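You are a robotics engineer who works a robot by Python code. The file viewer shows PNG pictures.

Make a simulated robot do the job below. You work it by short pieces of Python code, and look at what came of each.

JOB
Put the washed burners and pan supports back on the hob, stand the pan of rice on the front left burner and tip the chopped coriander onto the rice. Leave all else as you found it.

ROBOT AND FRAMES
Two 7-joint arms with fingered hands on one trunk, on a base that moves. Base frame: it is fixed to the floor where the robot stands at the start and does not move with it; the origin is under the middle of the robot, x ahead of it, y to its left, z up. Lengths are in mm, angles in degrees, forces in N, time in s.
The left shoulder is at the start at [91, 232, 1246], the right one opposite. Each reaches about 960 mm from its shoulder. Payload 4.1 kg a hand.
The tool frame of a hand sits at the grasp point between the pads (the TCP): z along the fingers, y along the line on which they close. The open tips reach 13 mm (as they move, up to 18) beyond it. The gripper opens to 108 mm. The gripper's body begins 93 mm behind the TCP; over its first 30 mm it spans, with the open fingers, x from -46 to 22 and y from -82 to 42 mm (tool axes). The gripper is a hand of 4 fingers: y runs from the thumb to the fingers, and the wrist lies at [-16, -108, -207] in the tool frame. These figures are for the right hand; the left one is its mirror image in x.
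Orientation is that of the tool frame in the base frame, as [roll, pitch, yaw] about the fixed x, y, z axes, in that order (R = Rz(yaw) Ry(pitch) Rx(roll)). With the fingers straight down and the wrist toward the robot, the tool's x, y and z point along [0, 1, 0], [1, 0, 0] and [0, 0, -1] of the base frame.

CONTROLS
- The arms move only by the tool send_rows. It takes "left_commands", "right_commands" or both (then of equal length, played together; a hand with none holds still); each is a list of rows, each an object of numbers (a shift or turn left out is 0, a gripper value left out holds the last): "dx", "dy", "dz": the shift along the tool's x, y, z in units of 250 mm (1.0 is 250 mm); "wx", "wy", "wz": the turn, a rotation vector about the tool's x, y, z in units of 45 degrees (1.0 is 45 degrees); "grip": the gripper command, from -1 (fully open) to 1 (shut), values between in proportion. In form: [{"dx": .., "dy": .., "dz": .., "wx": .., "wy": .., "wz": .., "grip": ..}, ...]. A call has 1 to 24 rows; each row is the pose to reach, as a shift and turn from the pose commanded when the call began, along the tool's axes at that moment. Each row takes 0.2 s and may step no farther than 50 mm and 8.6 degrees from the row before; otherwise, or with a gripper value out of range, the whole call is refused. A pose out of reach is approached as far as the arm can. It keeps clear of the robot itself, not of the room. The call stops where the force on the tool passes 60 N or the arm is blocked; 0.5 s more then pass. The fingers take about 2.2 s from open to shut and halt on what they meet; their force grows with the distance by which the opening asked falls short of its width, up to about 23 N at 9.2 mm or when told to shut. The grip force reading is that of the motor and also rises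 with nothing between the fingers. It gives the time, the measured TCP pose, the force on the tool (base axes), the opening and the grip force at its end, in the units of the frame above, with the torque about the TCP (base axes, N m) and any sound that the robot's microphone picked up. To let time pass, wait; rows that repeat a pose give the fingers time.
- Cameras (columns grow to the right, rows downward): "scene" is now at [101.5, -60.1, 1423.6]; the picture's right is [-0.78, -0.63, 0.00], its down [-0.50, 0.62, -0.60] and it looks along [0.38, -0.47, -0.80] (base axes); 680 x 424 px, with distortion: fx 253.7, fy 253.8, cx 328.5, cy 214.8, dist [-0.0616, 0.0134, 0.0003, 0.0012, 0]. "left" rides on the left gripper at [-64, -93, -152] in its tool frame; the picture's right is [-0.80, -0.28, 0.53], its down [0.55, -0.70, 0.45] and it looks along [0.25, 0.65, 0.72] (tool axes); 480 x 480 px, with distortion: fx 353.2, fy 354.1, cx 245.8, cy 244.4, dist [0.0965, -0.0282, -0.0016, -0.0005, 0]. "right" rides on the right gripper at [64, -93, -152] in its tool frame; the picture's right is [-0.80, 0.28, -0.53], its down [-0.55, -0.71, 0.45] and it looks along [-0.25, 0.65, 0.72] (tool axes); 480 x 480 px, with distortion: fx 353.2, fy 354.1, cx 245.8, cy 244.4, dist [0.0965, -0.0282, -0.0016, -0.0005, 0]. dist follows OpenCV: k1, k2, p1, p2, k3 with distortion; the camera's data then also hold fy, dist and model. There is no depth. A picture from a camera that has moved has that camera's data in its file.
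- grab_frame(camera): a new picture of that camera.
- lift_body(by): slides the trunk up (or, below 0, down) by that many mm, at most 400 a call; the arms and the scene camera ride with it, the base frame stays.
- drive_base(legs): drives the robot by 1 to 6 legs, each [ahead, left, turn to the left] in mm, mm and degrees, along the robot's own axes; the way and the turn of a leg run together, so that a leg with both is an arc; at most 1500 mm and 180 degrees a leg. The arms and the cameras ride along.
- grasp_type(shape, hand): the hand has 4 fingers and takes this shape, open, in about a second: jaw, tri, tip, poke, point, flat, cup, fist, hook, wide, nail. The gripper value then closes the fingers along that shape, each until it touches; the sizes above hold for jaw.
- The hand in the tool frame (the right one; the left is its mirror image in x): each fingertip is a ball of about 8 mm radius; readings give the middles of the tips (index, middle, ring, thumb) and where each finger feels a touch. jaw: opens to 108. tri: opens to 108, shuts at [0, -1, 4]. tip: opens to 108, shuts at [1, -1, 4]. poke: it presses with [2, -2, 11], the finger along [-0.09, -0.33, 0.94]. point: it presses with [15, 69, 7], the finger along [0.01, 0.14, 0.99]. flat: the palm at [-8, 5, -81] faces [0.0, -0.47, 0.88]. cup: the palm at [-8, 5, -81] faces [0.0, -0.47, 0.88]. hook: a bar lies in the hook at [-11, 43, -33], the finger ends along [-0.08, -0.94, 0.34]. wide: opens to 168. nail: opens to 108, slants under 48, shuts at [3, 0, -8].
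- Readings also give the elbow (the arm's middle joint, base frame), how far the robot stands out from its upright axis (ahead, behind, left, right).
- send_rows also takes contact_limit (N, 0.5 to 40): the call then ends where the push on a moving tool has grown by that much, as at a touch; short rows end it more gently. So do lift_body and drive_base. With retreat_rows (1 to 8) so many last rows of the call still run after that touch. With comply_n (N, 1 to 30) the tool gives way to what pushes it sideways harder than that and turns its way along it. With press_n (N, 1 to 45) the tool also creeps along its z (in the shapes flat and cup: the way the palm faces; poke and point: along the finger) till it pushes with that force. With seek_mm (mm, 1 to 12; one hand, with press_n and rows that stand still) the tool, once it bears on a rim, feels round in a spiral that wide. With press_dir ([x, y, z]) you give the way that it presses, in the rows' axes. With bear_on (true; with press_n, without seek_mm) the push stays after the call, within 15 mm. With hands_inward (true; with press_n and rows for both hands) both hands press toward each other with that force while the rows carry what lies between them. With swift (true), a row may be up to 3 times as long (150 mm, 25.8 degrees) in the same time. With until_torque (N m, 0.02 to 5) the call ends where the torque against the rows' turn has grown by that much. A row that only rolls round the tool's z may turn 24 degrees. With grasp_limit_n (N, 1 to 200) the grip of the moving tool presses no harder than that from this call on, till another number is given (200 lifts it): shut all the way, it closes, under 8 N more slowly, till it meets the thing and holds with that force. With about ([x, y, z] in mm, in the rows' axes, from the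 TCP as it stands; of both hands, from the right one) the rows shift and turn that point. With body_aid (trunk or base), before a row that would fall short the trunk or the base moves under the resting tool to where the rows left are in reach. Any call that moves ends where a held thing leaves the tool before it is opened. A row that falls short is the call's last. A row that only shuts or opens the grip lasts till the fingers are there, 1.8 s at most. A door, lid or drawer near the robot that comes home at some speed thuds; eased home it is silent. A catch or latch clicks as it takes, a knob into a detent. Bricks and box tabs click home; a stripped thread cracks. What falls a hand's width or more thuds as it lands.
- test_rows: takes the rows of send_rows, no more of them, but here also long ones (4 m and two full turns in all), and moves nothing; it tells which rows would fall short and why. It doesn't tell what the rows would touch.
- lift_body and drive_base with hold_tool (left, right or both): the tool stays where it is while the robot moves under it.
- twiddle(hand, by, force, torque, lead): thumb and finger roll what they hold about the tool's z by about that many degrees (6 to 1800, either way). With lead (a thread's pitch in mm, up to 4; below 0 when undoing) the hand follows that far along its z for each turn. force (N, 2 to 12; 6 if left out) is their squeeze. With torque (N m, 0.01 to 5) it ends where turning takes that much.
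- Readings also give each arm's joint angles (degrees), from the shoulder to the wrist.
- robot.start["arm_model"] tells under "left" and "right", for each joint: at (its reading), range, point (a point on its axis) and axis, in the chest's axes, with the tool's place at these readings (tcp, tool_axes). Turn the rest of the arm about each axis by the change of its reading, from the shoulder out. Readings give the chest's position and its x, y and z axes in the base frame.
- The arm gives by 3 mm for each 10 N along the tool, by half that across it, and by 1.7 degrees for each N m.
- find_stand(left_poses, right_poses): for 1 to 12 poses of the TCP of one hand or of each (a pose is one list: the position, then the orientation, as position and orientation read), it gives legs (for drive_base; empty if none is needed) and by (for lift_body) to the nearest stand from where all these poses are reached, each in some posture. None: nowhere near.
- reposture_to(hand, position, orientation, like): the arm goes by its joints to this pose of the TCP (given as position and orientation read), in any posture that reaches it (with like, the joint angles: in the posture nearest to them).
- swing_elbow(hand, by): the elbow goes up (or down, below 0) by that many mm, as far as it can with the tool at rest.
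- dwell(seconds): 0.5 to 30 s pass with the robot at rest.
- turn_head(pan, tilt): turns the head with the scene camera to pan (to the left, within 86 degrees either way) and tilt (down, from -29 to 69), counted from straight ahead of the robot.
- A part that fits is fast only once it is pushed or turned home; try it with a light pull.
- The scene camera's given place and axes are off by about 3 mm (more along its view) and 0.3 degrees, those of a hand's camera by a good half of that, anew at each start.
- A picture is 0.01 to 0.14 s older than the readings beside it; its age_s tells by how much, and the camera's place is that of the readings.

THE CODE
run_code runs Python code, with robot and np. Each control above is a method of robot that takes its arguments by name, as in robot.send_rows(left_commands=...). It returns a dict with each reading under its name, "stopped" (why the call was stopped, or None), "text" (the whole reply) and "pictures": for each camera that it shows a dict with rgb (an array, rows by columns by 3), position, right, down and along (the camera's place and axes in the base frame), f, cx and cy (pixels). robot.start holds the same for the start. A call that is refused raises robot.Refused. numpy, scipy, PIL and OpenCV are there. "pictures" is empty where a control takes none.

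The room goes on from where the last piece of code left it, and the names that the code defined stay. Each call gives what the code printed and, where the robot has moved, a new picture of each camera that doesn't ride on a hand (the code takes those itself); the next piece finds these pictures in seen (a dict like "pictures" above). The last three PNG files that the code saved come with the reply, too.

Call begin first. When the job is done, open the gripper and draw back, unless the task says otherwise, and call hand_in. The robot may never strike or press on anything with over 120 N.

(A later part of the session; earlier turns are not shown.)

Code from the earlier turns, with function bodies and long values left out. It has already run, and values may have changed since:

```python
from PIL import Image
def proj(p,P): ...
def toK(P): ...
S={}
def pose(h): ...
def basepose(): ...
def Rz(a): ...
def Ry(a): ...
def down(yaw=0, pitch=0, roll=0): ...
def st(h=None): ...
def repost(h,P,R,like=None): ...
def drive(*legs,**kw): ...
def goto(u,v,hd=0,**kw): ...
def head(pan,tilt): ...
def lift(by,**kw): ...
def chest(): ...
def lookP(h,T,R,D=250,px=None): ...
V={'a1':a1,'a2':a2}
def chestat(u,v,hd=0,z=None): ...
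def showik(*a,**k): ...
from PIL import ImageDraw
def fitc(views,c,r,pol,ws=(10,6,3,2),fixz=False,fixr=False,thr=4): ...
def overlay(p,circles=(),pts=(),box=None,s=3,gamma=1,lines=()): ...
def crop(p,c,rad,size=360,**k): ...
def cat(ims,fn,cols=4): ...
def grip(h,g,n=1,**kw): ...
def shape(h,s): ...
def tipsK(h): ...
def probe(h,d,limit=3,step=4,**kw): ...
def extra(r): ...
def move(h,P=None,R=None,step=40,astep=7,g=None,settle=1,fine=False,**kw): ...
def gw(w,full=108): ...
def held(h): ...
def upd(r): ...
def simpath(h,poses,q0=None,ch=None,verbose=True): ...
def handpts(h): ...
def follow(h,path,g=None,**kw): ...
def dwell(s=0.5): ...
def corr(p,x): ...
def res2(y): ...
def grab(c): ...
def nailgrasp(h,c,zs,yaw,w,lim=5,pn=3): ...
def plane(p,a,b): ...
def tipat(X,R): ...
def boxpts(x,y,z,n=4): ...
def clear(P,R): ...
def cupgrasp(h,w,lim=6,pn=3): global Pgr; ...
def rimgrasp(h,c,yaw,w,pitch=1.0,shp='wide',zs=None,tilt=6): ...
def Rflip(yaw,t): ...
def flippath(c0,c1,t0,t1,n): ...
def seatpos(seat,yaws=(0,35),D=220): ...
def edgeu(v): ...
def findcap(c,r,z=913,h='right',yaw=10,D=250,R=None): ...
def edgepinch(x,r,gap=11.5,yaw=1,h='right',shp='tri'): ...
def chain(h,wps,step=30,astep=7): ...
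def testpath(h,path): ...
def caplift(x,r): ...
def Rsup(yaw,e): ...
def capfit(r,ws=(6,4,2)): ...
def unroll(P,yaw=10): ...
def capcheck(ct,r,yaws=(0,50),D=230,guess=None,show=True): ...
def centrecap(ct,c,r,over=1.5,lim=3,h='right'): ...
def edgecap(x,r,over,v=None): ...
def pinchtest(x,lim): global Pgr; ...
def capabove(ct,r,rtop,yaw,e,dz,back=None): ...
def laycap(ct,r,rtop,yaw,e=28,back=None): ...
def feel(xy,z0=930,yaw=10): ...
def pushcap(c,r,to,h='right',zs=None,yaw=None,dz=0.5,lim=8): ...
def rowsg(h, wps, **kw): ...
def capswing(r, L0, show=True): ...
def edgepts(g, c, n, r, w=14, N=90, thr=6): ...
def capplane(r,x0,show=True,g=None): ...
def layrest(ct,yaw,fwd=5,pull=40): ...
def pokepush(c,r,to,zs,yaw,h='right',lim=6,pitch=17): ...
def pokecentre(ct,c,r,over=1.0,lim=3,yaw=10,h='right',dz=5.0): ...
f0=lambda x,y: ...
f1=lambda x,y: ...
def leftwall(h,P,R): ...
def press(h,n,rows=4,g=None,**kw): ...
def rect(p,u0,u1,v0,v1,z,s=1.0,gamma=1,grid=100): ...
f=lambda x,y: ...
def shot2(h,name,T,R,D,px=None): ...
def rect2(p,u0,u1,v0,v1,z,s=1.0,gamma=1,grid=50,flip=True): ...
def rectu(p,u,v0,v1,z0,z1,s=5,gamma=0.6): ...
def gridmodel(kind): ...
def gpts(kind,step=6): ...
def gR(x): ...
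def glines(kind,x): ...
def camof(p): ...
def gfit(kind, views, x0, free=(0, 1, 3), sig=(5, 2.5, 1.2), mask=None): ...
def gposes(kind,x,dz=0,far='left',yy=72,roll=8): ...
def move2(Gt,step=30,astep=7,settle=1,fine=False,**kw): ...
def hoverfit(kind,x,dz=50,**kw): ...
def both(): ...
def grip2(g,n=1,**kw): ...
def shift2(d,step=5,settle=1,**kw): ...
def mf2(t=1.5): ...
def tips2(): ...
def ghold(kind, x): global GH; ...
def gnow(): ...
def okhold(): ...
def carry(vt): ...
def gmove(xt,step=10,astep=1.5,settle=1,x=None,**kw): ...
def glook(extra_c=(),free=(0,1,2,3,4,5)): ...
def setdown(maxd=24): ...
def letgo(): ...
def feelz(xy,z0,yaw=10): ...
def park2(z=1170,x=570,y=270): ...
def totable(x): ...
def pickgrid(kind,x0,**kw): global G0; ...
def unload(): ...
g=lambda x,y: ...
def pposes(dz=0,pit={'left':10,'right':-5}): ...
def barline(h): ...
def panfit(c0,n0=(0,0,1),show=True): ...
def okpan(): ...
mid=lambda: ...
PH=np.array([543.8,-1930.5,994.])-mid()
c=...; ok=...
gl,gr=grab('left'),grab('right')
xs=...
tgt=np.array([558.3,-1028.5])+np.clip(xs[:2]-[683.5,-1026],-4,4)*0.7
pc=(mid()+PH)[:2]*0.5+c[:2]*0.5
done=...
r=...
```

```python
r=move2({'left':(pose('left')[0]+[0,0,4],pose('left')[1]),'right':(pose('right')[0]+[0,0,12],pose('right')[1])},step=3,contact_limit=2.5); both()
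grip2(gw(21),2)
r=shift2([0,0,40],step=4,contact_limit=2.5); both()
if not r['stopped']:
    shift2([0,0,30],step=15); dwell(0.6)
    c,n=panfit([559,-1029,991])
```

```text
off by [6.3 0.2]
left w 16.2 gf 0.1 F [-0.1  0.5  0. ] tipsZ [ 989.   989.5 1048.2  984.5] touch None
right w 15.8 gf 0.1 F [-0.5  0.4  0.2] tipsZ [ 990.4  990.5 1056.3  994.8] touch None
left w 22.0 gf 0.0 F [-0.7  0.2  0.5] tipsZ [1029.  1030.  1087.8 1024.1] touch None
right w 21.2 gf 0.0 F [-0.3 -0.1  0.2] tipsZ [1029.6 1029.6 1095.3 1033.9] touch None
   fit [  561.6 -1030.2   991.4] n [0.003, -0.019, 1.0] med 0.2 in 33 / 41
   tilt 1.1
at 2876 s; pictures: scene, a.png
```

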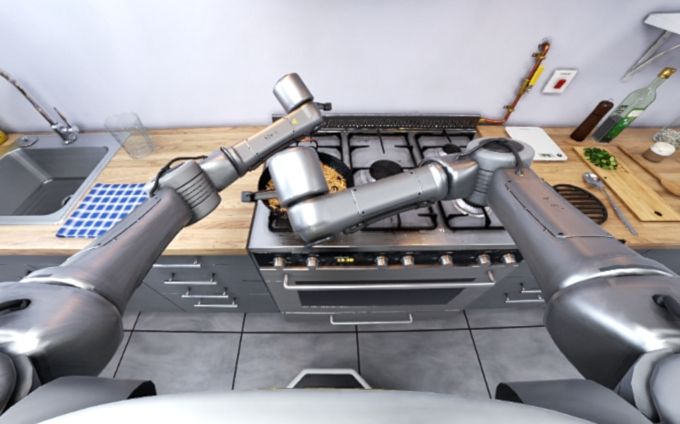

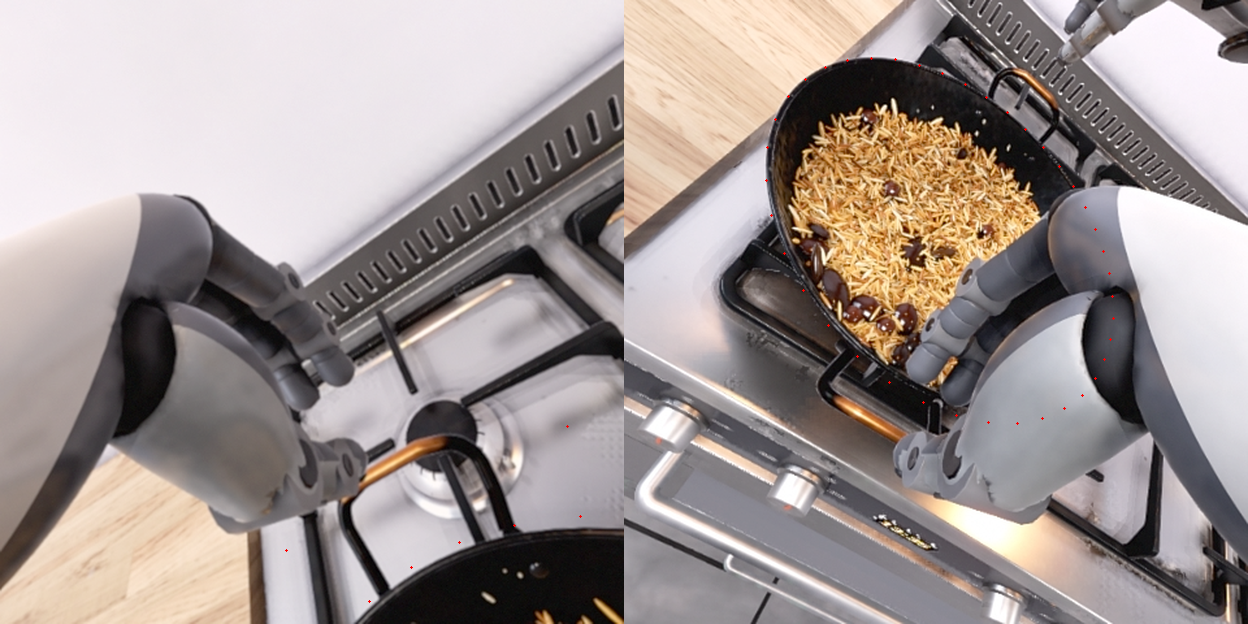

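```python
shift2([0,0,40],step=20); lift(60)
b=basepose(); move('right',[b[0]+570,b[1]-290,1200],down(20)); move('left',[b[0]+570,b[1]+290,1200],down(-20))
goto(-60,-1030,0); head(0,52); dwell(); V['pan_on']=grab('scene')
xp,e,n_=fitc([V['pan_on']],[560,-1030,991],149,1,(4,3,2),fixz=True,thr=4); print('pan',xp,e,n_)
crop(V['pan_on'],[620,-1030,950],330,700,circles=[xp]).save('a.png')
goto(-100,-2100,0); dwell(); V['pan2']=grab('scene'); rect(V['pan2'],300,1050,-2500,-1700,918,1.3).save('b.png'); st()
```

```text
pan [  566.3 -1025.2   991.    146.4] 0.77 41
left P [  474.1 -1815.1  1198.8] z [0.0, -0.0, -1.0] y [0.94, -0.35, 0.0] F [-0.4  0.1  0.5] w 22.1 gf 0.0 q [32, 67, -25, 132, 58, -78, 40] elb [144, -1534, 1294]
right P [  475.6 -2395.1  1201.5] z [0.0, 0.0, -1.0] y [0.94, 0.34, 0.0] F [ 0.7 -0.4  0.1] w 21.2 gf 0.1 q [64, 88, -72, 134, 56, -50, 56] elb [142, -2690, 1459]
base [  -97.1 -2107.1     0.4] chest z 1401.8 out [634.0, 289.0, 649.0, 666.0] t 2894.2
at 2894 s; pictures: scene, a.png, b.png
```

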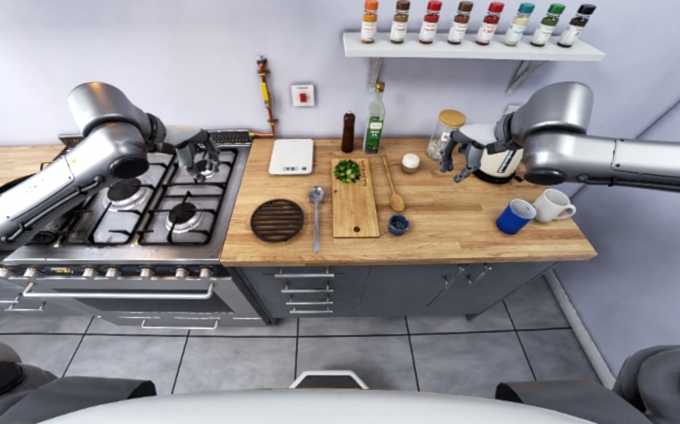

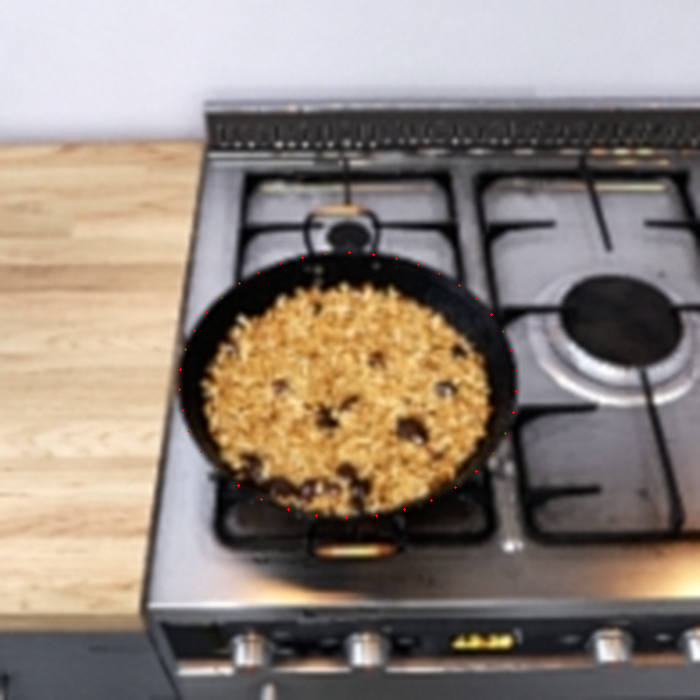

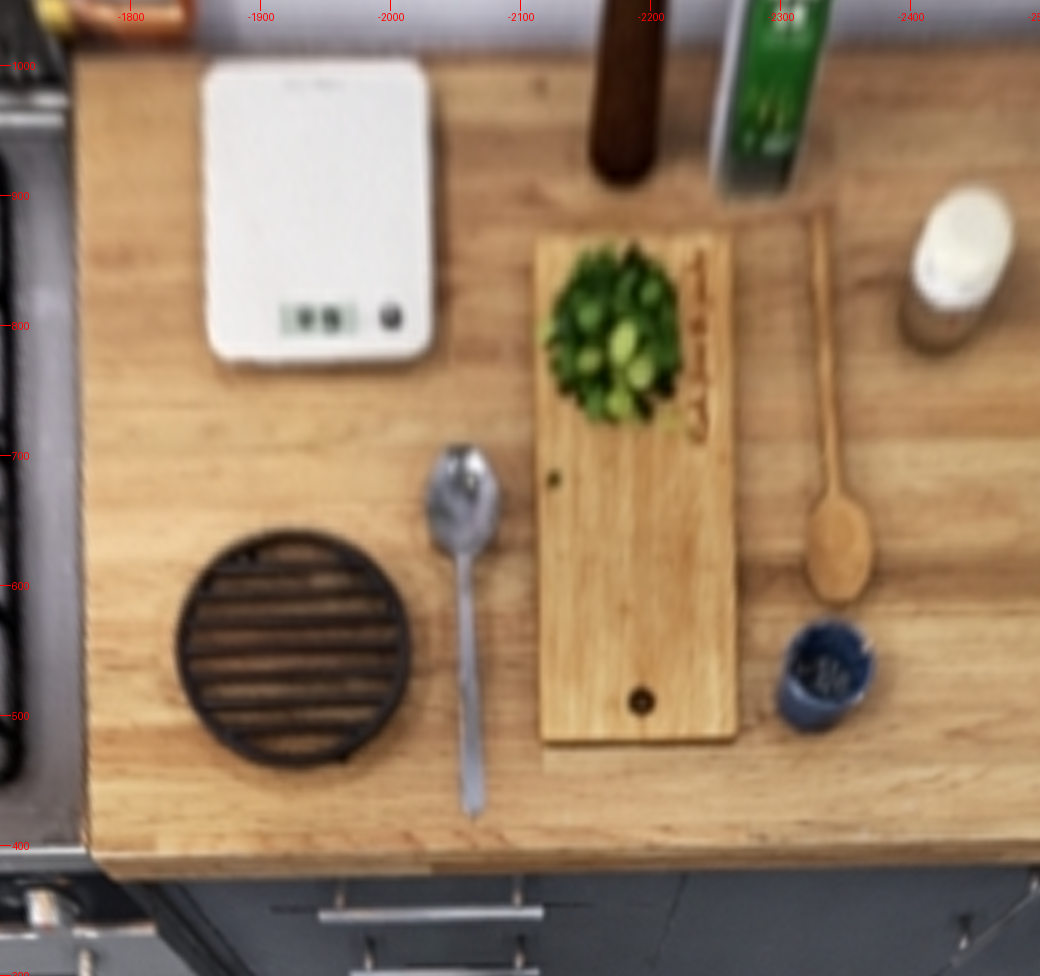

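```python
print(robot.start['arm_model']['right']['range'])
def tipposes(Pg,Rg,lip0,lip1,angs):
    # rotate grasp about lip by angle (far end down), lip moving from lip0 to lip1
    out=[]
    for k,a in enumerate(angs):
        lip=lip0+(lip1-lip0)*min(1,a/35.); Q=Ry(a); out.append((lip+Q@(Pg-lip0),Q@Rg))
    return out
for ub,dv,zc in ((-330,230,1230),(-380,150,1230),(-380,230,1250)):
    print('base',ub,dv,zc); ch=chestat(ub,-2193+dv,0,zc)
    showik('right',np.array([360,-2193,915.]),Rsup(1,-30),ch)
```

```text
[[-66.0, 170.0], [-23.0, 147.0], [-147.0, 147.0], [2.0, 144.0], [-164.0, 164.0], [-115.0, 115.0], [-172.0, 172.0]]
base -330 230 1230
  m 51 [15, 33, -43, 93, -55, -39, -85] elb [-137, -2384, 916]
  m 50 [30, 46, -69, 94, -50, -56, -66] elb [-63, -2439, 998]
  m 27 [4, 4, -13, 94, -40, -20, -135] elb [-201, -2217, 851]
  m 16 [26, 45, -48, 109, 148, 53, 84] elb [-78, -2441, 989]
  m 11 [5, -12, 17, 93, -135, 20, -57] elb [-200, -2131, 857]
base -380 150 1230
  m 53 [30, 30, -59, 83, -50, -50, -77] elb [-93, -2428, 945]
  m 16 [27, 28, -39, 99, 148, 48, 71] elb [-106, -2429, 937]
  m 2 [13, -21, 20, 83, -136, 14, -68] elb [-205, -2149, 883]
base -380 230 1250
  m 62 [33, 41, -67, 82, -52, -49, -62] elb [-92, -2411, 1009]
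  m 49 [18, 26, -36, 80, -61, -31, -82] elb [-162, -2345, 925]
  m 17 [28, 40, -45, 98, 147, 46, 85] elb [-108, -2411, 996]
  m 14 [12, -9, 17, 80, -126, 14, -66] elb [-204, -2147, 884]
  m 1 [16, -22, 20, 94, 17, -25, 138] elb [-190, -2058, 912]
at 2894 s; pictures: none, as the robot has not moved
```

```python
Pg=np.array([205,-1030,1035.]); Rg=Rsup(1,-30); lip0=np.array([520,-1030,1035.]); lip1=np.array([520,-1030,1005.])
for ub,dv,zc in ((-470,230,1350),(-470,230,1400),(-470,150,1400),(-470,300,1400)):
    print(ub,dv,zc); simpath('right',tipposes(Pg,Rg,lip0,lip1,[0,20,40,55,70]),q0=[33,41,-67,82,-52,-49,-62],ch=chestat(ub,-1030+dv,0,zc))
print('way in')
ch=chestat(-380,-1963,0,1250)
wps=[([330,-2200,1060],down(5,15)),([320,-2200,1050],down(5,45)@Rz(-95)),([300,-2200,1020],Rsup(1,30)),([280,-2193,960],Rsup(1,-10)),([260,-2193,915],Rsup(1,-30)),([360,-2193,915],Rsup(1,-30))]
simpath('right',wps,q0=[45,55,-55,115,50,-60,40],ch=ch)
```

```text
-470 230 1350
   right min margin 48 bad 0 [27, 46, -66, 96, -51, -55, -68] elb [-220, -1278, 1107]
   right min margin 25 bad 0 [39, 55, -63, 119, -5, -67, -95] elb [-172, -1307, 1188]
   right min margin 23 bad 0 [63, 59, -63, 116, 41, -74, -106] elb [-103, -1295, 1313]
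   right min margin 37 bad 0 [82, 55, -67, 95, 71, -78, -122] elb [-58, -1242, 1397]
   right min margin 21 bad 0 [97, 34, -72, 43, 90, -88, -151] elb [-6, -1092, 1449]
-470 230 1400
   right min margin 57 bad 0 [26, 43, -67, 87, -58, -53, -61] elb [-224, -1261, 1140]
   right min margin 31 bad 0 [35, 52, -64, 113, -11, -63, -93] elb [-185, -1298, 1210]
   right min margin 27 bad 0 [58, 57, -64, 115, 35, -72, -105] elb [-109, -1292, 1331]
   right min margin 37 bad 0 [77, 54, -68, 96, 67, -75, -120] elb [-59, -1245, 1418]
   right min margin 24 bad 0 [92, 36, -72, 49, 88, -85, -148] elb [-5, -1111, 1472]
-470 150 1400
   right min margin 56 bad 0 [28, 33, -69, 86, -55, -58, -68] elb [-204, -1287, 1113]
   right min margin 33 bad 0 [35, 39, -62, 111, -13, -71, -99] elb [-162, -1310, 1161]
   right min margin 30 bad 0 [56, 43, -58, 112, 30, -83, -108] elb [-76, -1304, 1275]
   right min margin 32 bad 0 [75, 43, -61, 93, 60, -83, -117] elb [-28, -1268, 1384]
   right min margin 28 bad 0 [93, 27, -68, 45, 83, -87, -144] elb [4, -1135, 1464]
-470 300 1400
   right min margin 58 bad 0 [24, 50, -65, 86, -62, -48, -52] elb [-242, -1230, 1167]
   right min margin 31 bad 0 [35, 62, -66, 113, -11, -54, -86] elb [-210, -1273, 1258]
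   right min margin 28 bad 0 [61, 68, -72, 114, 39, -60, -105] elb [-143, -1263, 1380]
   right min margin 37 bad 0 [80, 62, -75, 95, 73, -67, -125] elb [-87, -1210, 1450]
   right min margin 17 bad 0 [92, 41, -76, 47, 92, -83, -155] elb [-14, -1072, 1479]
way in
   right min margin 27 bad 0 [49, 58, -48, 116, 31, -69, 62] elb [-50, -2475, 1152]
   right min margin 27 bad 0 [77, 76, -85, 113, 96, -20, -67] elb [-68, -2506, 1314]
   right min margin 23 bad 0 [81, 65, -90, 121, 62, -64, -100] elb [-13, -2460, 1304]
   right min margin 19 bad 0 [49, 59, -88, 117, -16, -67, -72] elb [-62, -2478, 1133]
   right min margin 35 bad 0 [34, 50, -83, 99, -50, -66, -58] elb [-104, -2455, 1044]
   right min margin 53 bad 0 [40, 44, -79, 82, -48, -54, -55] elb [-64, -2418, 1042]
at 2894 s; pictures: none, as the robot has not moved
```

```python
goto(-200,-1963,0); lift(1330-chest()[0][2]); shape('right','poke'); dwell(1)
shot2('right','h1',[505,-2193,920],down(0,5),240,(130,240))
shot2('right','h2',[505,-2193,920],down(-25,15),260,(130,240))
xh,e,n_=fitc([V['h1'],V['h2']],[505.3,-2193,920],10,1,(8,4,2),thr=4); print('hole',xh,e,n_)
cat([overlay(V[k],s=1.4,gamma=0.8,circles=[xh],lines=[[[edgeu(v),v,910] for v in (-2300,-2050)]]) for k in ('h1','h2')],'a.png')
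cat([rect2(V[k],380,600,-2300,-2080,xh[2],3,gamma=0.8,grid=20,flip=False) for k in ('h1','h2')],'b.png')
```

```text
right P [  464.1 -2260.6   965.2] z [0.09, -0.0, -1.0] y [1.0, -0.0, 0.09] F [-0.6 -0.3 -0.3] w 0.4 gf 0.1 q [47, 67, -73, 112, 23, -54, 80] elb [100, -2509, 1245]
right P [  419.1 -2229.5   974.3] z [0.23, -0.1, -0.97] y [0.88, -0.41, 0.26] F [-0.7 -0.1  0.8] w 0.4 gf 0.1 q [42, 57, -72, 121, 5, -89, 104] elb [109, -2478, 1182]
hole [  507.5 -2193.7   918.5    11. ] 0.16 180
at 2905 s; pictures: scene, a.png, b.png
```

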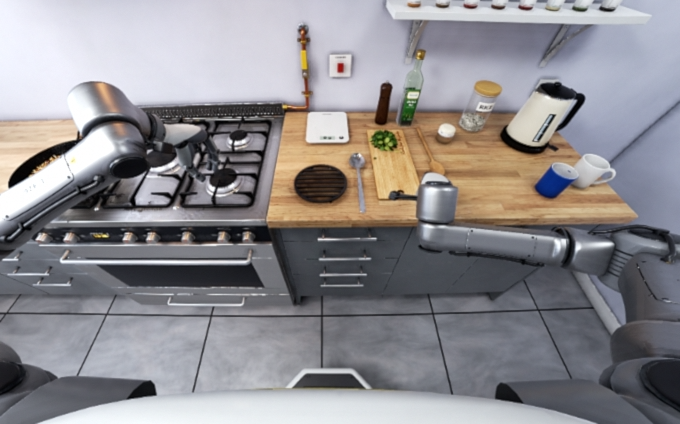

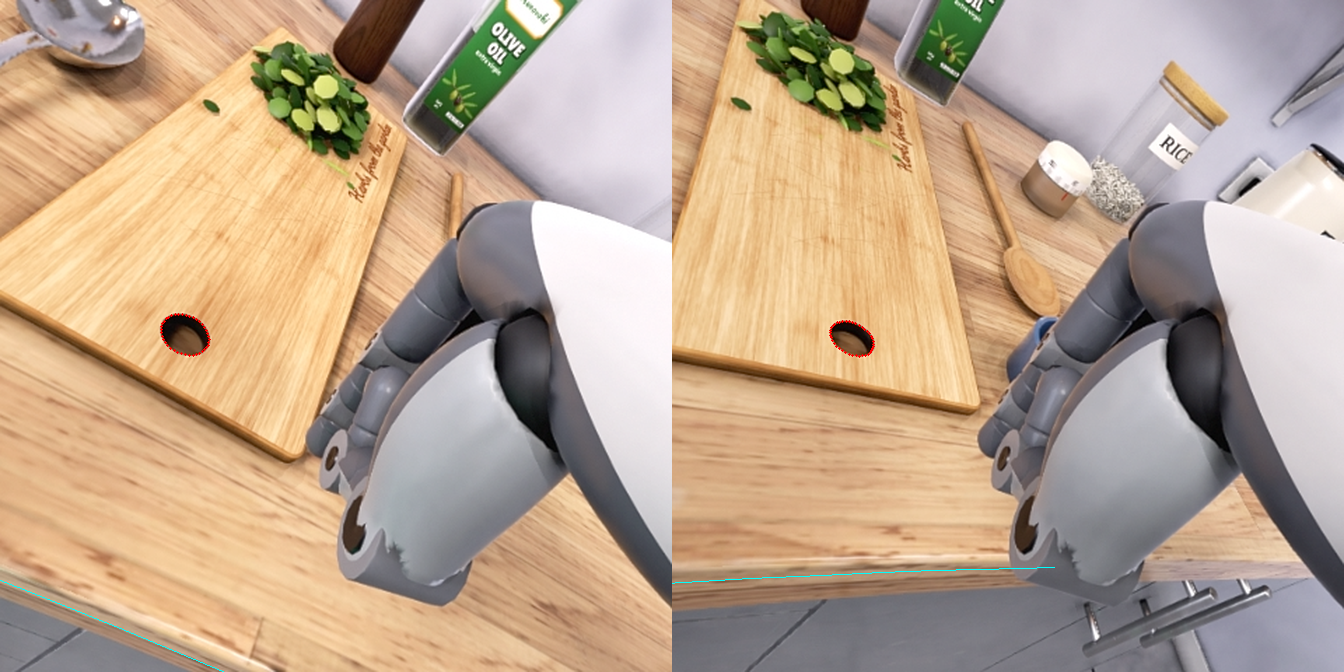

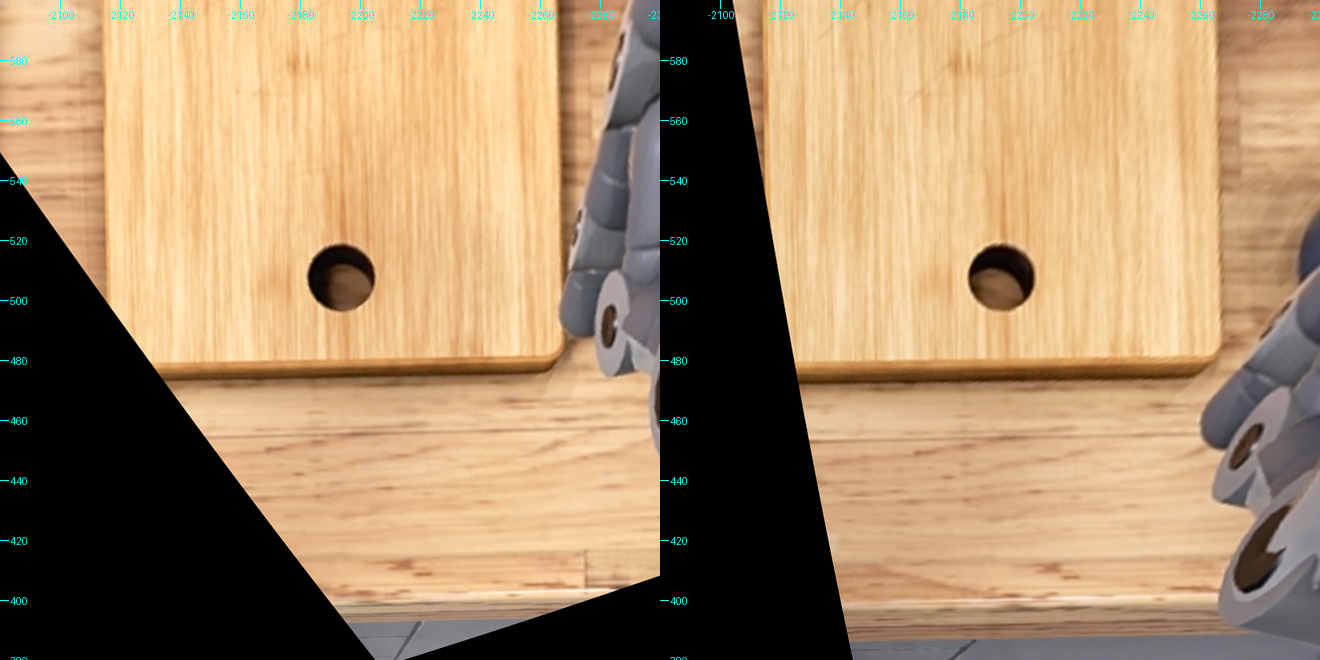

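```python
BOARD0=dict(hole=xh[:3].copy(),near=480.0,vc=-2191.6,yaw=0.9)
move('right',[430,-2200,990],down(0,17)); goto(-290,-1963,0)
h='right'; R=down(0,17); tp=np.array(S['right_fingertips'])[0]
Ph=np.array([xh[0],xh[1],918.5])-R@tp
print(testpath(h,chain(h,[(Ph+[0,0,30],R),(Ph,R),(Ph+[-188,-3,0],R)])))
move(h,Ph+[0,0,40],R); move(h,Ph+[0,0,18],R,fine=True,step=10); dwell(0.5); g=grab(h)
x2,e,n_=fitc([g],xh[:3],11,1,(8,4,2),fixz=True,thr=4); print('hole',x2,e,n_)
if n_>30 and np.linalg.norm(x2[:2]-xh[:2])<8: Ph[:2]+=x2[:2]-xh[:2]
move(h,Ph+[-1,0,14],R,fine=True,step=5)
r=probe(h,[0,0,-20],2,2); held(h); print(tipsK(h)[0])
cat([overlay(grab(h),s=2,box=(100,190,340,430))],'a.png')
```

```text
True
hole [  506.7 -2194.1   918.5    11. ] 0.14 81
   STOPPED: stopped in row 10 (right hand): the force on the tool changed by as much as was asked; the commanded pose now 
right w 0.4 gf 0.1 F [0. 0. 0.] tipsZ [919.2 969.3 976.8 962.7] touch [[5.4, 3.9, 11.7], None, None, None]
[  506.8 -2194.5   919.2]
at 2916 s; pictures: scene, a.png
```

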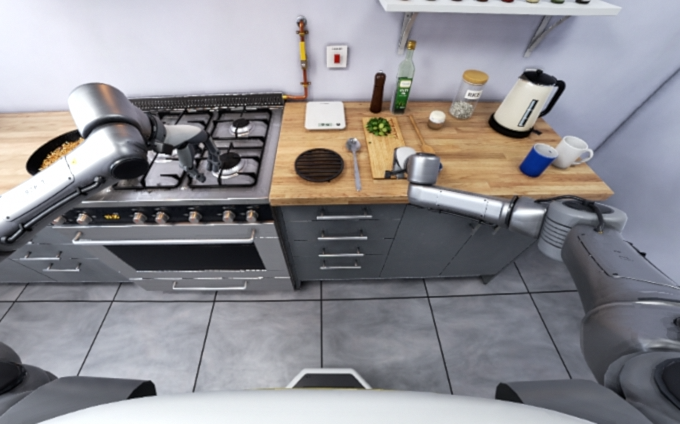

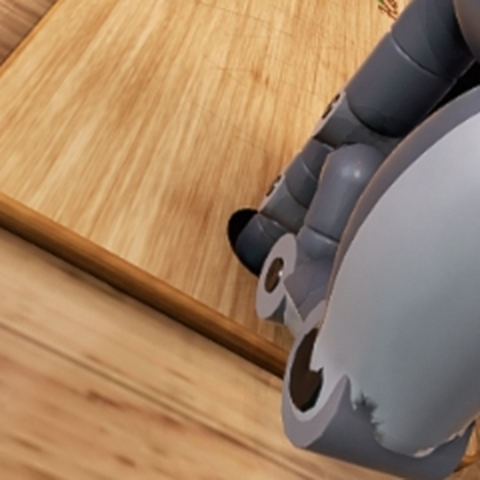

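```python
P,R=pose(h); dd=Rz(0.9)@np.array([-1.,0,0])
s=np.cumsum(np.r_[1,1.5,2,3,[4]*20])
r=follow(h,[(P+dd*k+[0,0,0.3],R) for k in s],contact_limit=8); held(h); print(tipsK(h)[0])
g1=grab(h)
if not r['stopped'] and S['right_touch']:
    P1=pose(h)[0]; L=187-s[-1]; s2=np.r_[np.arange(4,L-4,4.4),L-3,L-1,L,L]
    r=follow(h,[(np.array([*(P+dd*(s[-1]+k))[:2],P[2]+0.3]),R) for k in s2],contact_limit=8); held(h); print(tipsK(h)[0])
cat([overlay(g1,s=1.3),overlay(grab(h),s=1.3)],'a.png')
```

```text
right w 0.4 gf 0.0 F [1.  0.8 0.9] tipsZ [917.9 968.4 975.9 961.4] touch [[3.1, -7.0, 1.1], None, None, None]
[  418.8 -2197.1   917.9]
right w 0.4 gf 0.2 F [ 1.1  0.8 -0.4] tipsZ [919.4 970.1 977.6 963.1] touch [[1.8, -2.9, 3.7], None, None, None]
[  319.9 -2199.    919.4]
at 2928 s; pictures: scene, a.png
```

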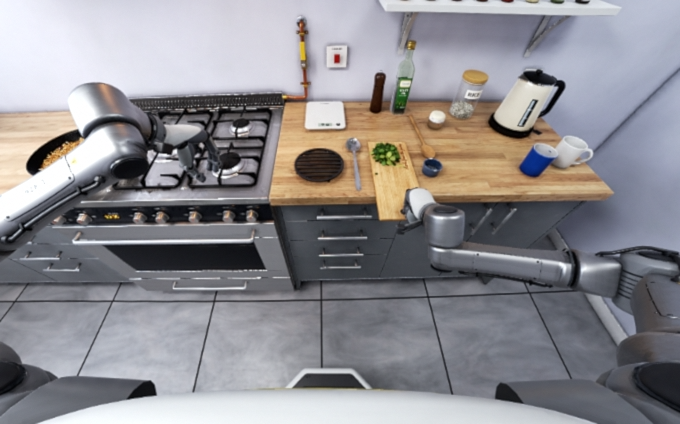

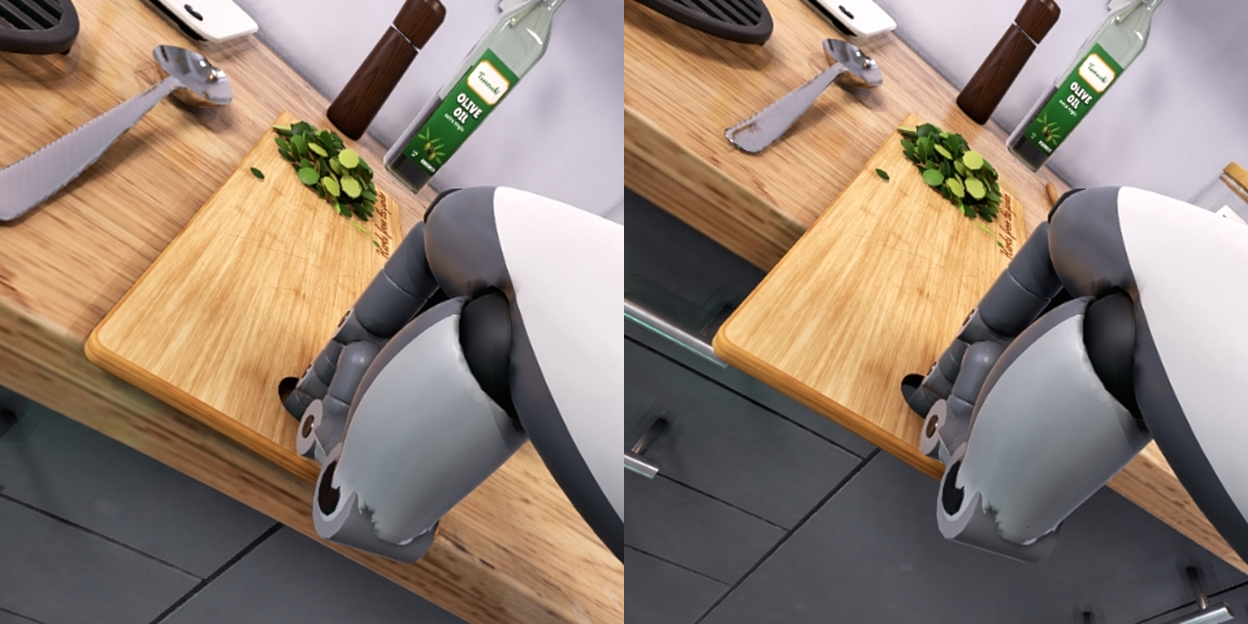

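```python
move(h,pose(h)[0]+[2.5,0,0],step=1.5); r=probe(h,[0,0,30],3,3); move(h,pose(h)[0]+[0,0,30],step=15)
goto(-380,-1963,0)
shot2('right','h3',[323,-2199,919],down(0,10),270,(130,270))
xh3,e,n_=fitc([V['h3']],[323,-2198,918.5],11,0,(10,5,2),fixz=True,thr=4); print('hole',xh3,e,n_)
rect2(V['h3'],280,700,-2320,-2060,918.5,2.2,gamma=0.9,grid=20,flip=False).save('b.png')
shape('right','jaw'); grip('right',gw(9),3)
wps=[([310,-2200,1090],down(5,15)),([300,-2200,1100],down(5,45)@Rz(-95))]
path=chain(h,wps,30,8)
if testpath(h,path):
    follow(h,path+path[-1:])
    path=chain(h,[([290,-2200,1090],Rsup(1,30)),([290,-2200,1080],Rsup(1,0))],30,8)
    if testpath(h,path): follow(h,path+path[-1:])
st()
```

```text
right P [  270.5 -2255.5   996.4] z [0.18, 0.0, -0.98] y [0.98, -0.01, 0.18] F [ 0.6 -0.3  0.6] w 0.4 gf 0.1 q [45, 68, -70, 116, 16, -56, 84] elb [-101, -2517, 1249]
hole [  326.2 -2197.1   918.5    11.1] 0.09 90
left P [  190.9 -1676.9  1128.6] z [0.0, -0.0, -1.0] y [0.94, -0.35, 0.0] F [ 0.3  0.8 -0.4] w 22.1 gf 0.1 q [32, 67, -25, 133, 58, -78, 40] elb [-137, -1393, 1224]
right P [  290.7 -2200.5  1079.9] z [1.0, 0.02, -0.01] y [-0.01, -0.0, -1.0] F [-0.3  0.5 -0.2] w 9.0 gf 0.0 q [100, 55, -121, 118, -158, 57, 121] elb [25, -2387, 1458]
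base [ -383.  -1963.2    -0.4] chest z 1330.9 out [687.0, 289.0, 650.0, 503.0] t 2947.3
at 2947 s; pictures: scene, b.png
```

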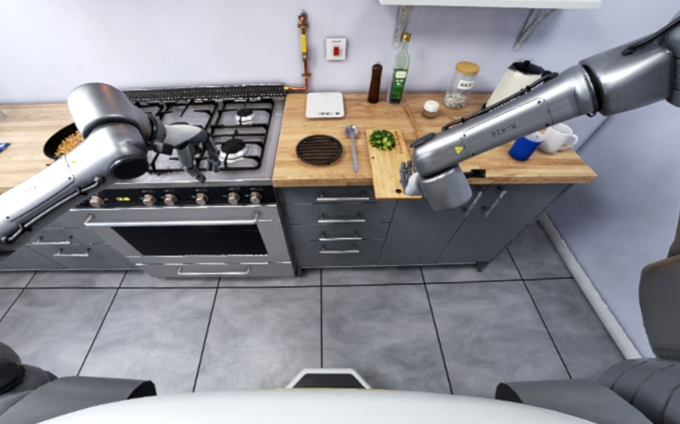

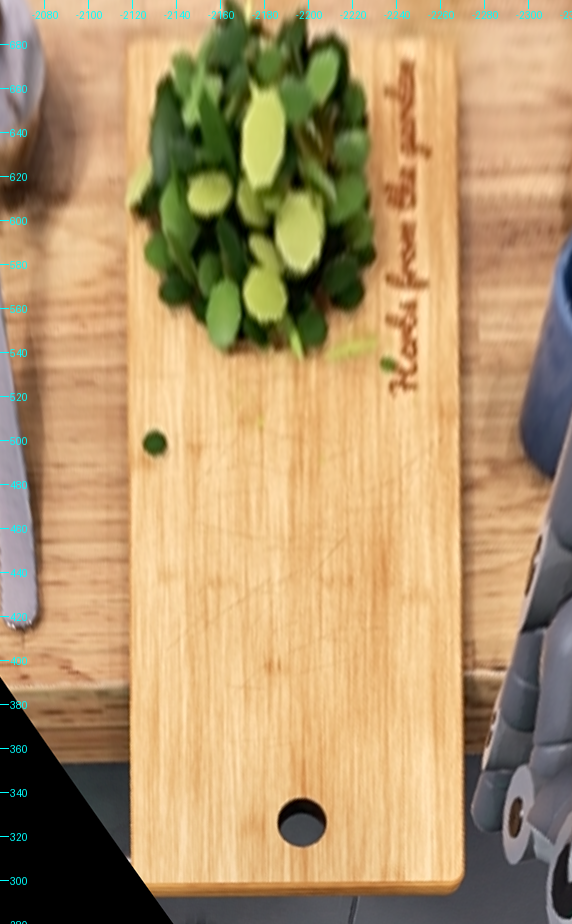

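```python
move(h,[240,-2195,1110],Rsup(1,0))
o=showik('right',np.array([240,-2195,1090.]),Rsup(1,-5))
repost('right',np.array([240,-2195,1090.]),Rsup(1,-5),like=[50,62,-78,120,-12,-66,-80]); st()
```

```text
m 13 [35, 58, -66, 131, -4, -75, -94] elb [-111, -2492, 1169]
  m 0 [46, 63, -55, 129, -164, 74, 78] elb [-78, -2498, 1234]
  m 0 [11, -23, 3, 128, -14, -77, 165] elb [-218, -2051, 987]
  m 0 [29, 54, -33, 129, -164, 76, 59] elb [-124, -2482, 1142]
left P [  190.9 -1677.3  1128.6] z [0.0, -0.0, -1.0] y [0.94, -0.35, 0.0] F [0.6 0.1 0.3] w 22.1 gf 0.0 q [32, 67, -25, 132, 58, -78, 40] elb [-137, -1396, 1224]
right P [  241.  -2194.4  1090.6] z [1.0, 0.02, 0.09] y [0.09, 0.0, -1.0] F [0.5 0.3 0. ] w 9.0 gf 0.0 q [47, 63, -81, 132, -5, -74, -82] elb [-84, -2501, 1226]
base [ -383.  -1963.2    -0.4] chest z 1330.0 out [638.0, 289.0, 649.0, 610.0] t 2952.6
at 2953 s; pictures: scene
```

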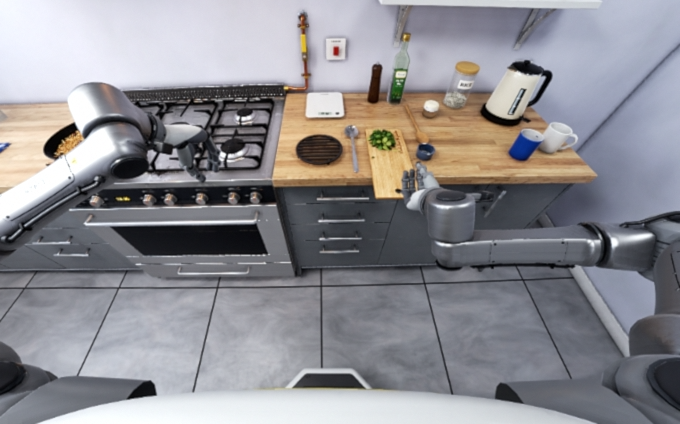

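```python
P,R=pose('right'); T=P+R@np.array([0,-10,-40.])
Rl=down(-82,48); Pl=lookP('left',T,Rl,330,(370,250)); print(Pl); simpath('left',[(Pl,Rl)])
def rectT(p,h,x,s=4):
    import cv2
    P,R=pose(h); zs=np.arange(-130,40,1/s); ys=np.arange(-100,70,1/s); Y,Z=np.meshgrid(ys,zs,indexing='ij')
    X=P+np.stack([np.full(Y.size,x),Y.ravel(),Z.ravel()],1)@R.T; uv=proj(p,X).astype(np.float32)
    a=cv2.remap(p['rgb'],uv[:,0].reshape(Y.shape),uv[:,1].reshape(Y.shape),cv2.INTER_CUBIC); a=(255*(a/255.)**0.7).astype(np.uint8)
    im=Image.fromarray(a); d=ImageDraw.Draw(im)
    for y in range(-100,70,20): d.line([0,(y+100)*s,10,(y+100)*s],fill=(255,0,0)); d.text((12,(y+100)*s-5),str(y),fill=(255,0,0))
    for z in range(-120,40,20): d.line([(z+130)*s,0,(z+130)*s,10],fill=(255,0,0)); d.text(((z+130)*s-8,12),str(z),fill=(255,0,0))
    for t in S[h+'_fingertips']: d.ellipse([(t[2]+130-8)*s,(t[1]+100-8)*s,(t[2]+130+8)*s,(t[1]+100+8)*s],outline=(0,255,0))
    return im
path=chain('left',[(Pl,Rl)],30,7)
if testpath('left',path):
    follow('left',path+path[-1:]); ims=[]
    for w in (9,35):
        grip('right',gw(w),3); dwell(0.6); g=grab('left'); ims.append(rectT(g,'right',-8)); print(S['right_fingertips'])
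    cat(ims,'a.png'); st()
```

```text
[  250.  -2038.5  1129.6]
   left min margin 11 bad 0 [46, 32, -38, 101, 103, -36, -42] elb [-7, -1575, 1127]
[[8.3, 12.0, 5.3], [-10.1, 13.1, 4.1], [-27.3, 12.3, 1.1], [-0.5, -13.6, 3.1]]
[[7.1, 25.0, 5.3], [-10.3, 26.1, 4.1], [-26.3, 25.8, 1.0], [-1.4, -25.6, 2.6]]
left P [  252.  -2039.1  1129.2] z [0.1, -0.73, -0.67] y [0.09, -0.66, 0.74] F [ 0.7 -0.6  0.6] w 22.1 gf 0.1 q [44, 30, -35, 102, 100, -39, -41] elb [-16, -1586, 1112]
right P [  240.6 -2195.3  1089.9] z [1.0, 0.02, 0.09] y [0.09, 0.0, -1.0] F [ 0.2  0.  -0.1] w 32.5 gf 0.0 q [47, 63, -81, 132, -5, -75, -82] elb [-83, -2500, 1224]
base [ -383.  -1963.2    -0.4] chest z 1329.8 out [675.0, 289.0, 458.0, 610.0] t 2960.0
at 2960 s; pictures: scene, a.png
```

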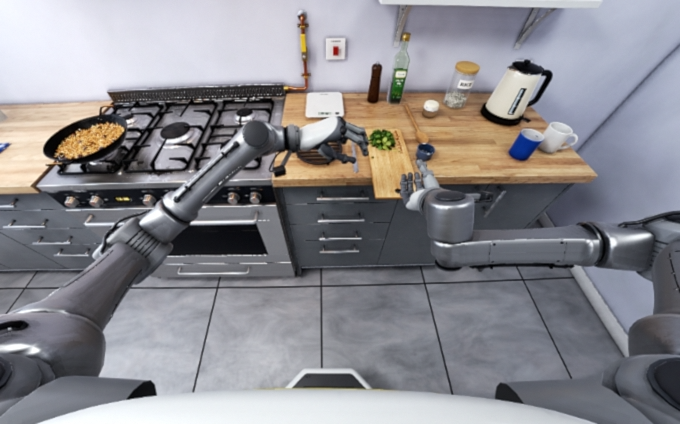

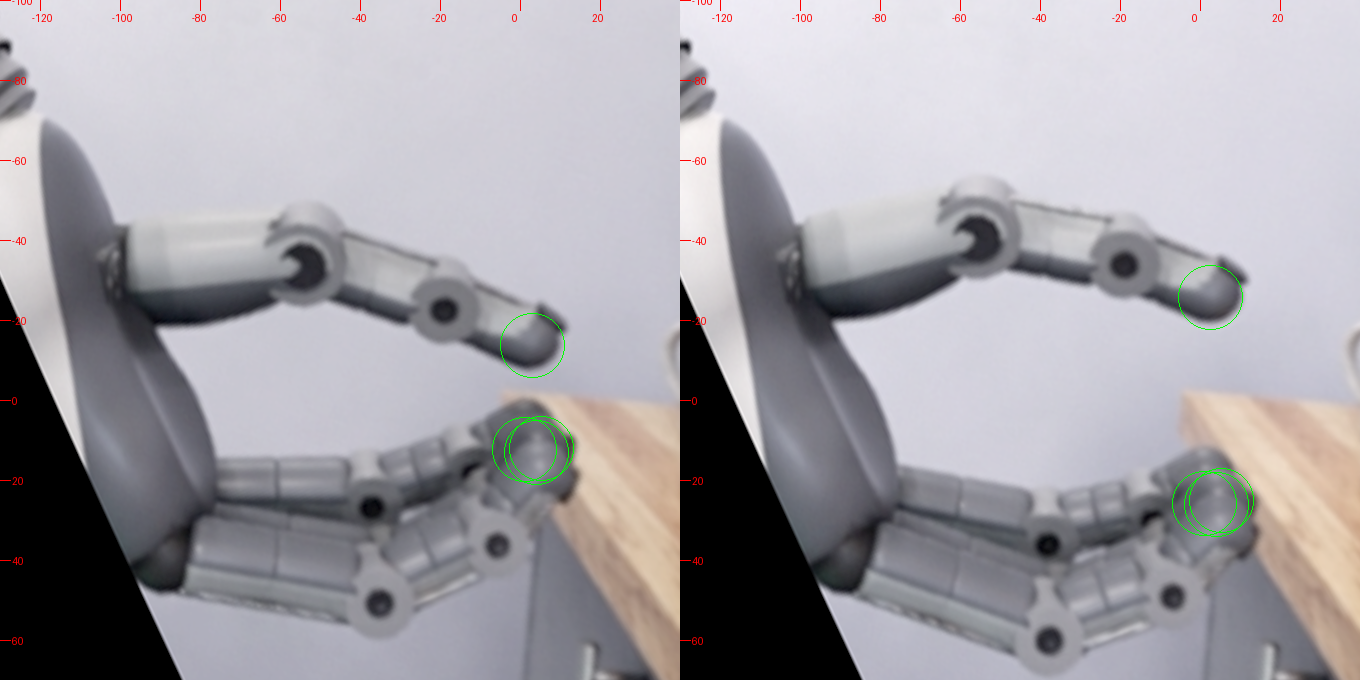

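```python
Rl=down(-62,40); Pl=lookP('left',[500,-2150,915],Rl,400,(370,250)); print(Pl,(Pl+handpts('left')@Rl.T).min(0))
move('left',pose('left')[0]+[-20,110,0]); 
Rg=Rsup(0.6,-5); vg=-2201.5
wps=[([245,vg-1.3,1000],Rg),([268,vg-1.1,917],Rg)]
simpath('right',wps+[([375,vg,917],Rg)]); simpath('left',[(Pl,Rl)])
grip('right',gw(30),2)
path=chain('right',wps,20,6)
if testpath('right',path):
    follow('right',path+path[-1:]); move('right',*wps[-1],fine=True)
    path=chain('left',[(Pl+[0,0,50],Rl),(Pl,Rl)],30,7)
    if testpath('left',path): follow('left',path+path[-1:])
    dwell(0.6); st(); cat([overlay(grab('left'),s=1.4),overlay(grab('right'),s=1.4)],'a.png')
```

```text
[  466.2 -1932.1   991.1] [  311.  -1961.4   970.9]
   right min margin 18 bad 0 [39, 58, -81, 119, -15, -67, -79] elb [-100, -2488, 1173]
   right min margin 33 bad 0 [34, 51, -81, 103, -22, -58, -75] elb [-106, -2460, 1125]
   right min margin 49 bad 0 [41, 44, -78, 85, -14, -47, -79] elb [-55, -2417, 1128]
   left min margin 38 bad 0 [57, 15, -16, 40, 100, -51, -76] elb [46, -1693, 1156]
left P [  467.4 -1932.    990.8] z [0.3, -0.57, -0.76] y [0.36, -0.67, 0.64] F [0.6 0.2 0.2] w 22.1 gf 0.1 q [56, 17, -21, 43, 104, -48, -75] elb [44, -1681, 1157]
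right P [  269.1 -2203.    918.4] z [1.0, 0.01, 0.09] y [0.09, 0.0, -1.0] F [-0.6 -0.1 -0.1] w 31.0 gf 0.1 q [36, 52, -84, 104, -22, -59, -73] elb [-99, -2463, 1137]
base [ -383.  -1963.2    -0.4] chest z 1330.9 out [889.0, 289.0, 360.0, 574.0] t 2969.8
at 2970 s; pictures: scene, a.png
```

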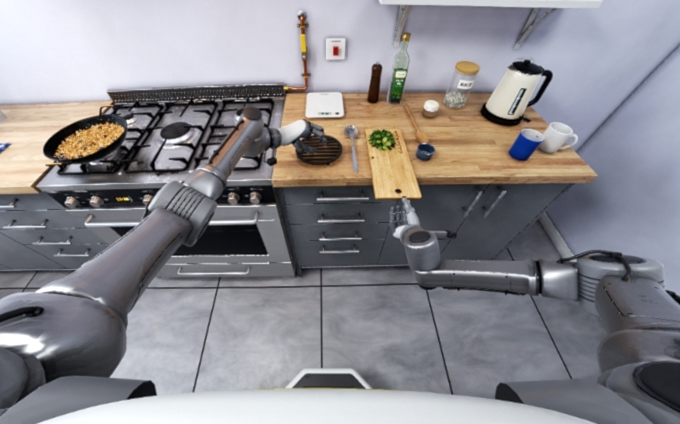

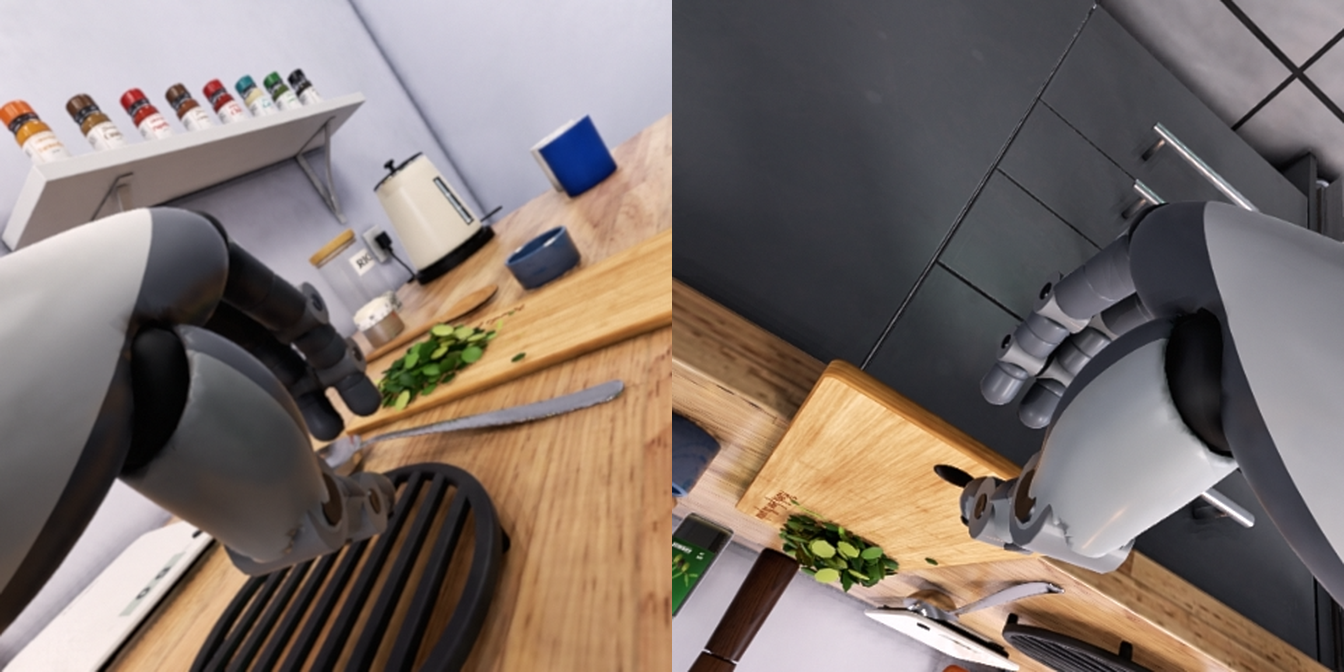

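```python
h='right'
r=move(h,[373,vg,916.8],Rg,step=5,contact_limit=2.5); held(h); print(pose(h)[0])
V['bl0']=grab('left'); V['br0']=grab('right')
if not r['stopped']:
    rows=[dict(grip=gw(w)) for w in (26,22,19,16,13,10,7,4,4)]
    r=upd(robot.send_rows(right_commands=rows,grasp_limit_n=200)); extra(r); held(h)
    dwell(0.6); print(toK(S['right_mean force']),S['right_fingertips'])
def sideview(ims,z=914.5):
    import cv2
    out=[]
    for p in ims:
        s=3; us=np.arange(700,380,-1/s); zs=np.arange(975,895,-1/s); Z,U=np.meshgrid(zs,us,indexing='ij')
        X=np.stack([U.ravel(),np.full(U.size,-2119.),Z.ravel()],1); uv=proj(p,X).astype(np.float32)
        im=Image.fromarray(cv2.remap(p['rgb'],uv[:,0].reshape(U.shape),uv[:,1].reshape(U.shape),cv2.INTER_CUBIC)); d=ImageDraw.Draw(im)
        for z_ in range(900,975,10):
            for u_ in range(0,960,120): d.line([u_,(975-z_)*s,u_+8,(975-z_)*s],fill=(255,0,0))
            d.text((12,(975-z_)*s-5),str(z_),fill=(255,0,0))
        out.append(im)
    return out
cat(sideview([V['bl0'],grab('left')]),'a.png',1); cat([overlay(V['br0'],s=1.2),overlay(grab('right'),s=1.2)],'b.png')
```

```text
right w 31.0 gf 0.1 F [0.3 0.4 0.2] tipsZ [893.1 895.2 892.5 939.3] touch None
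[  373.4 -2201.4   916.6]
right w 8.8 gf 11.7 F [ 0.4 -0.  -0.4] tipsZ [905.5 904.  904.8 925. ] touch [[7.8, 6.5, 3.2], [-9.6, 5.4, 3.6], [-27.0, 5.8, 0.6], [0.7, -2.3, 2.4]]
[ 0.4 -0.1  0.2] [[7.8, 10.8, 3.6], [-10.0, 12.3, 3.4], [-27.0, 11.3, 0.9], [1.0, -8.9, 1.9]]
at 2979 s; pictures: scene, a.png, b.png
```

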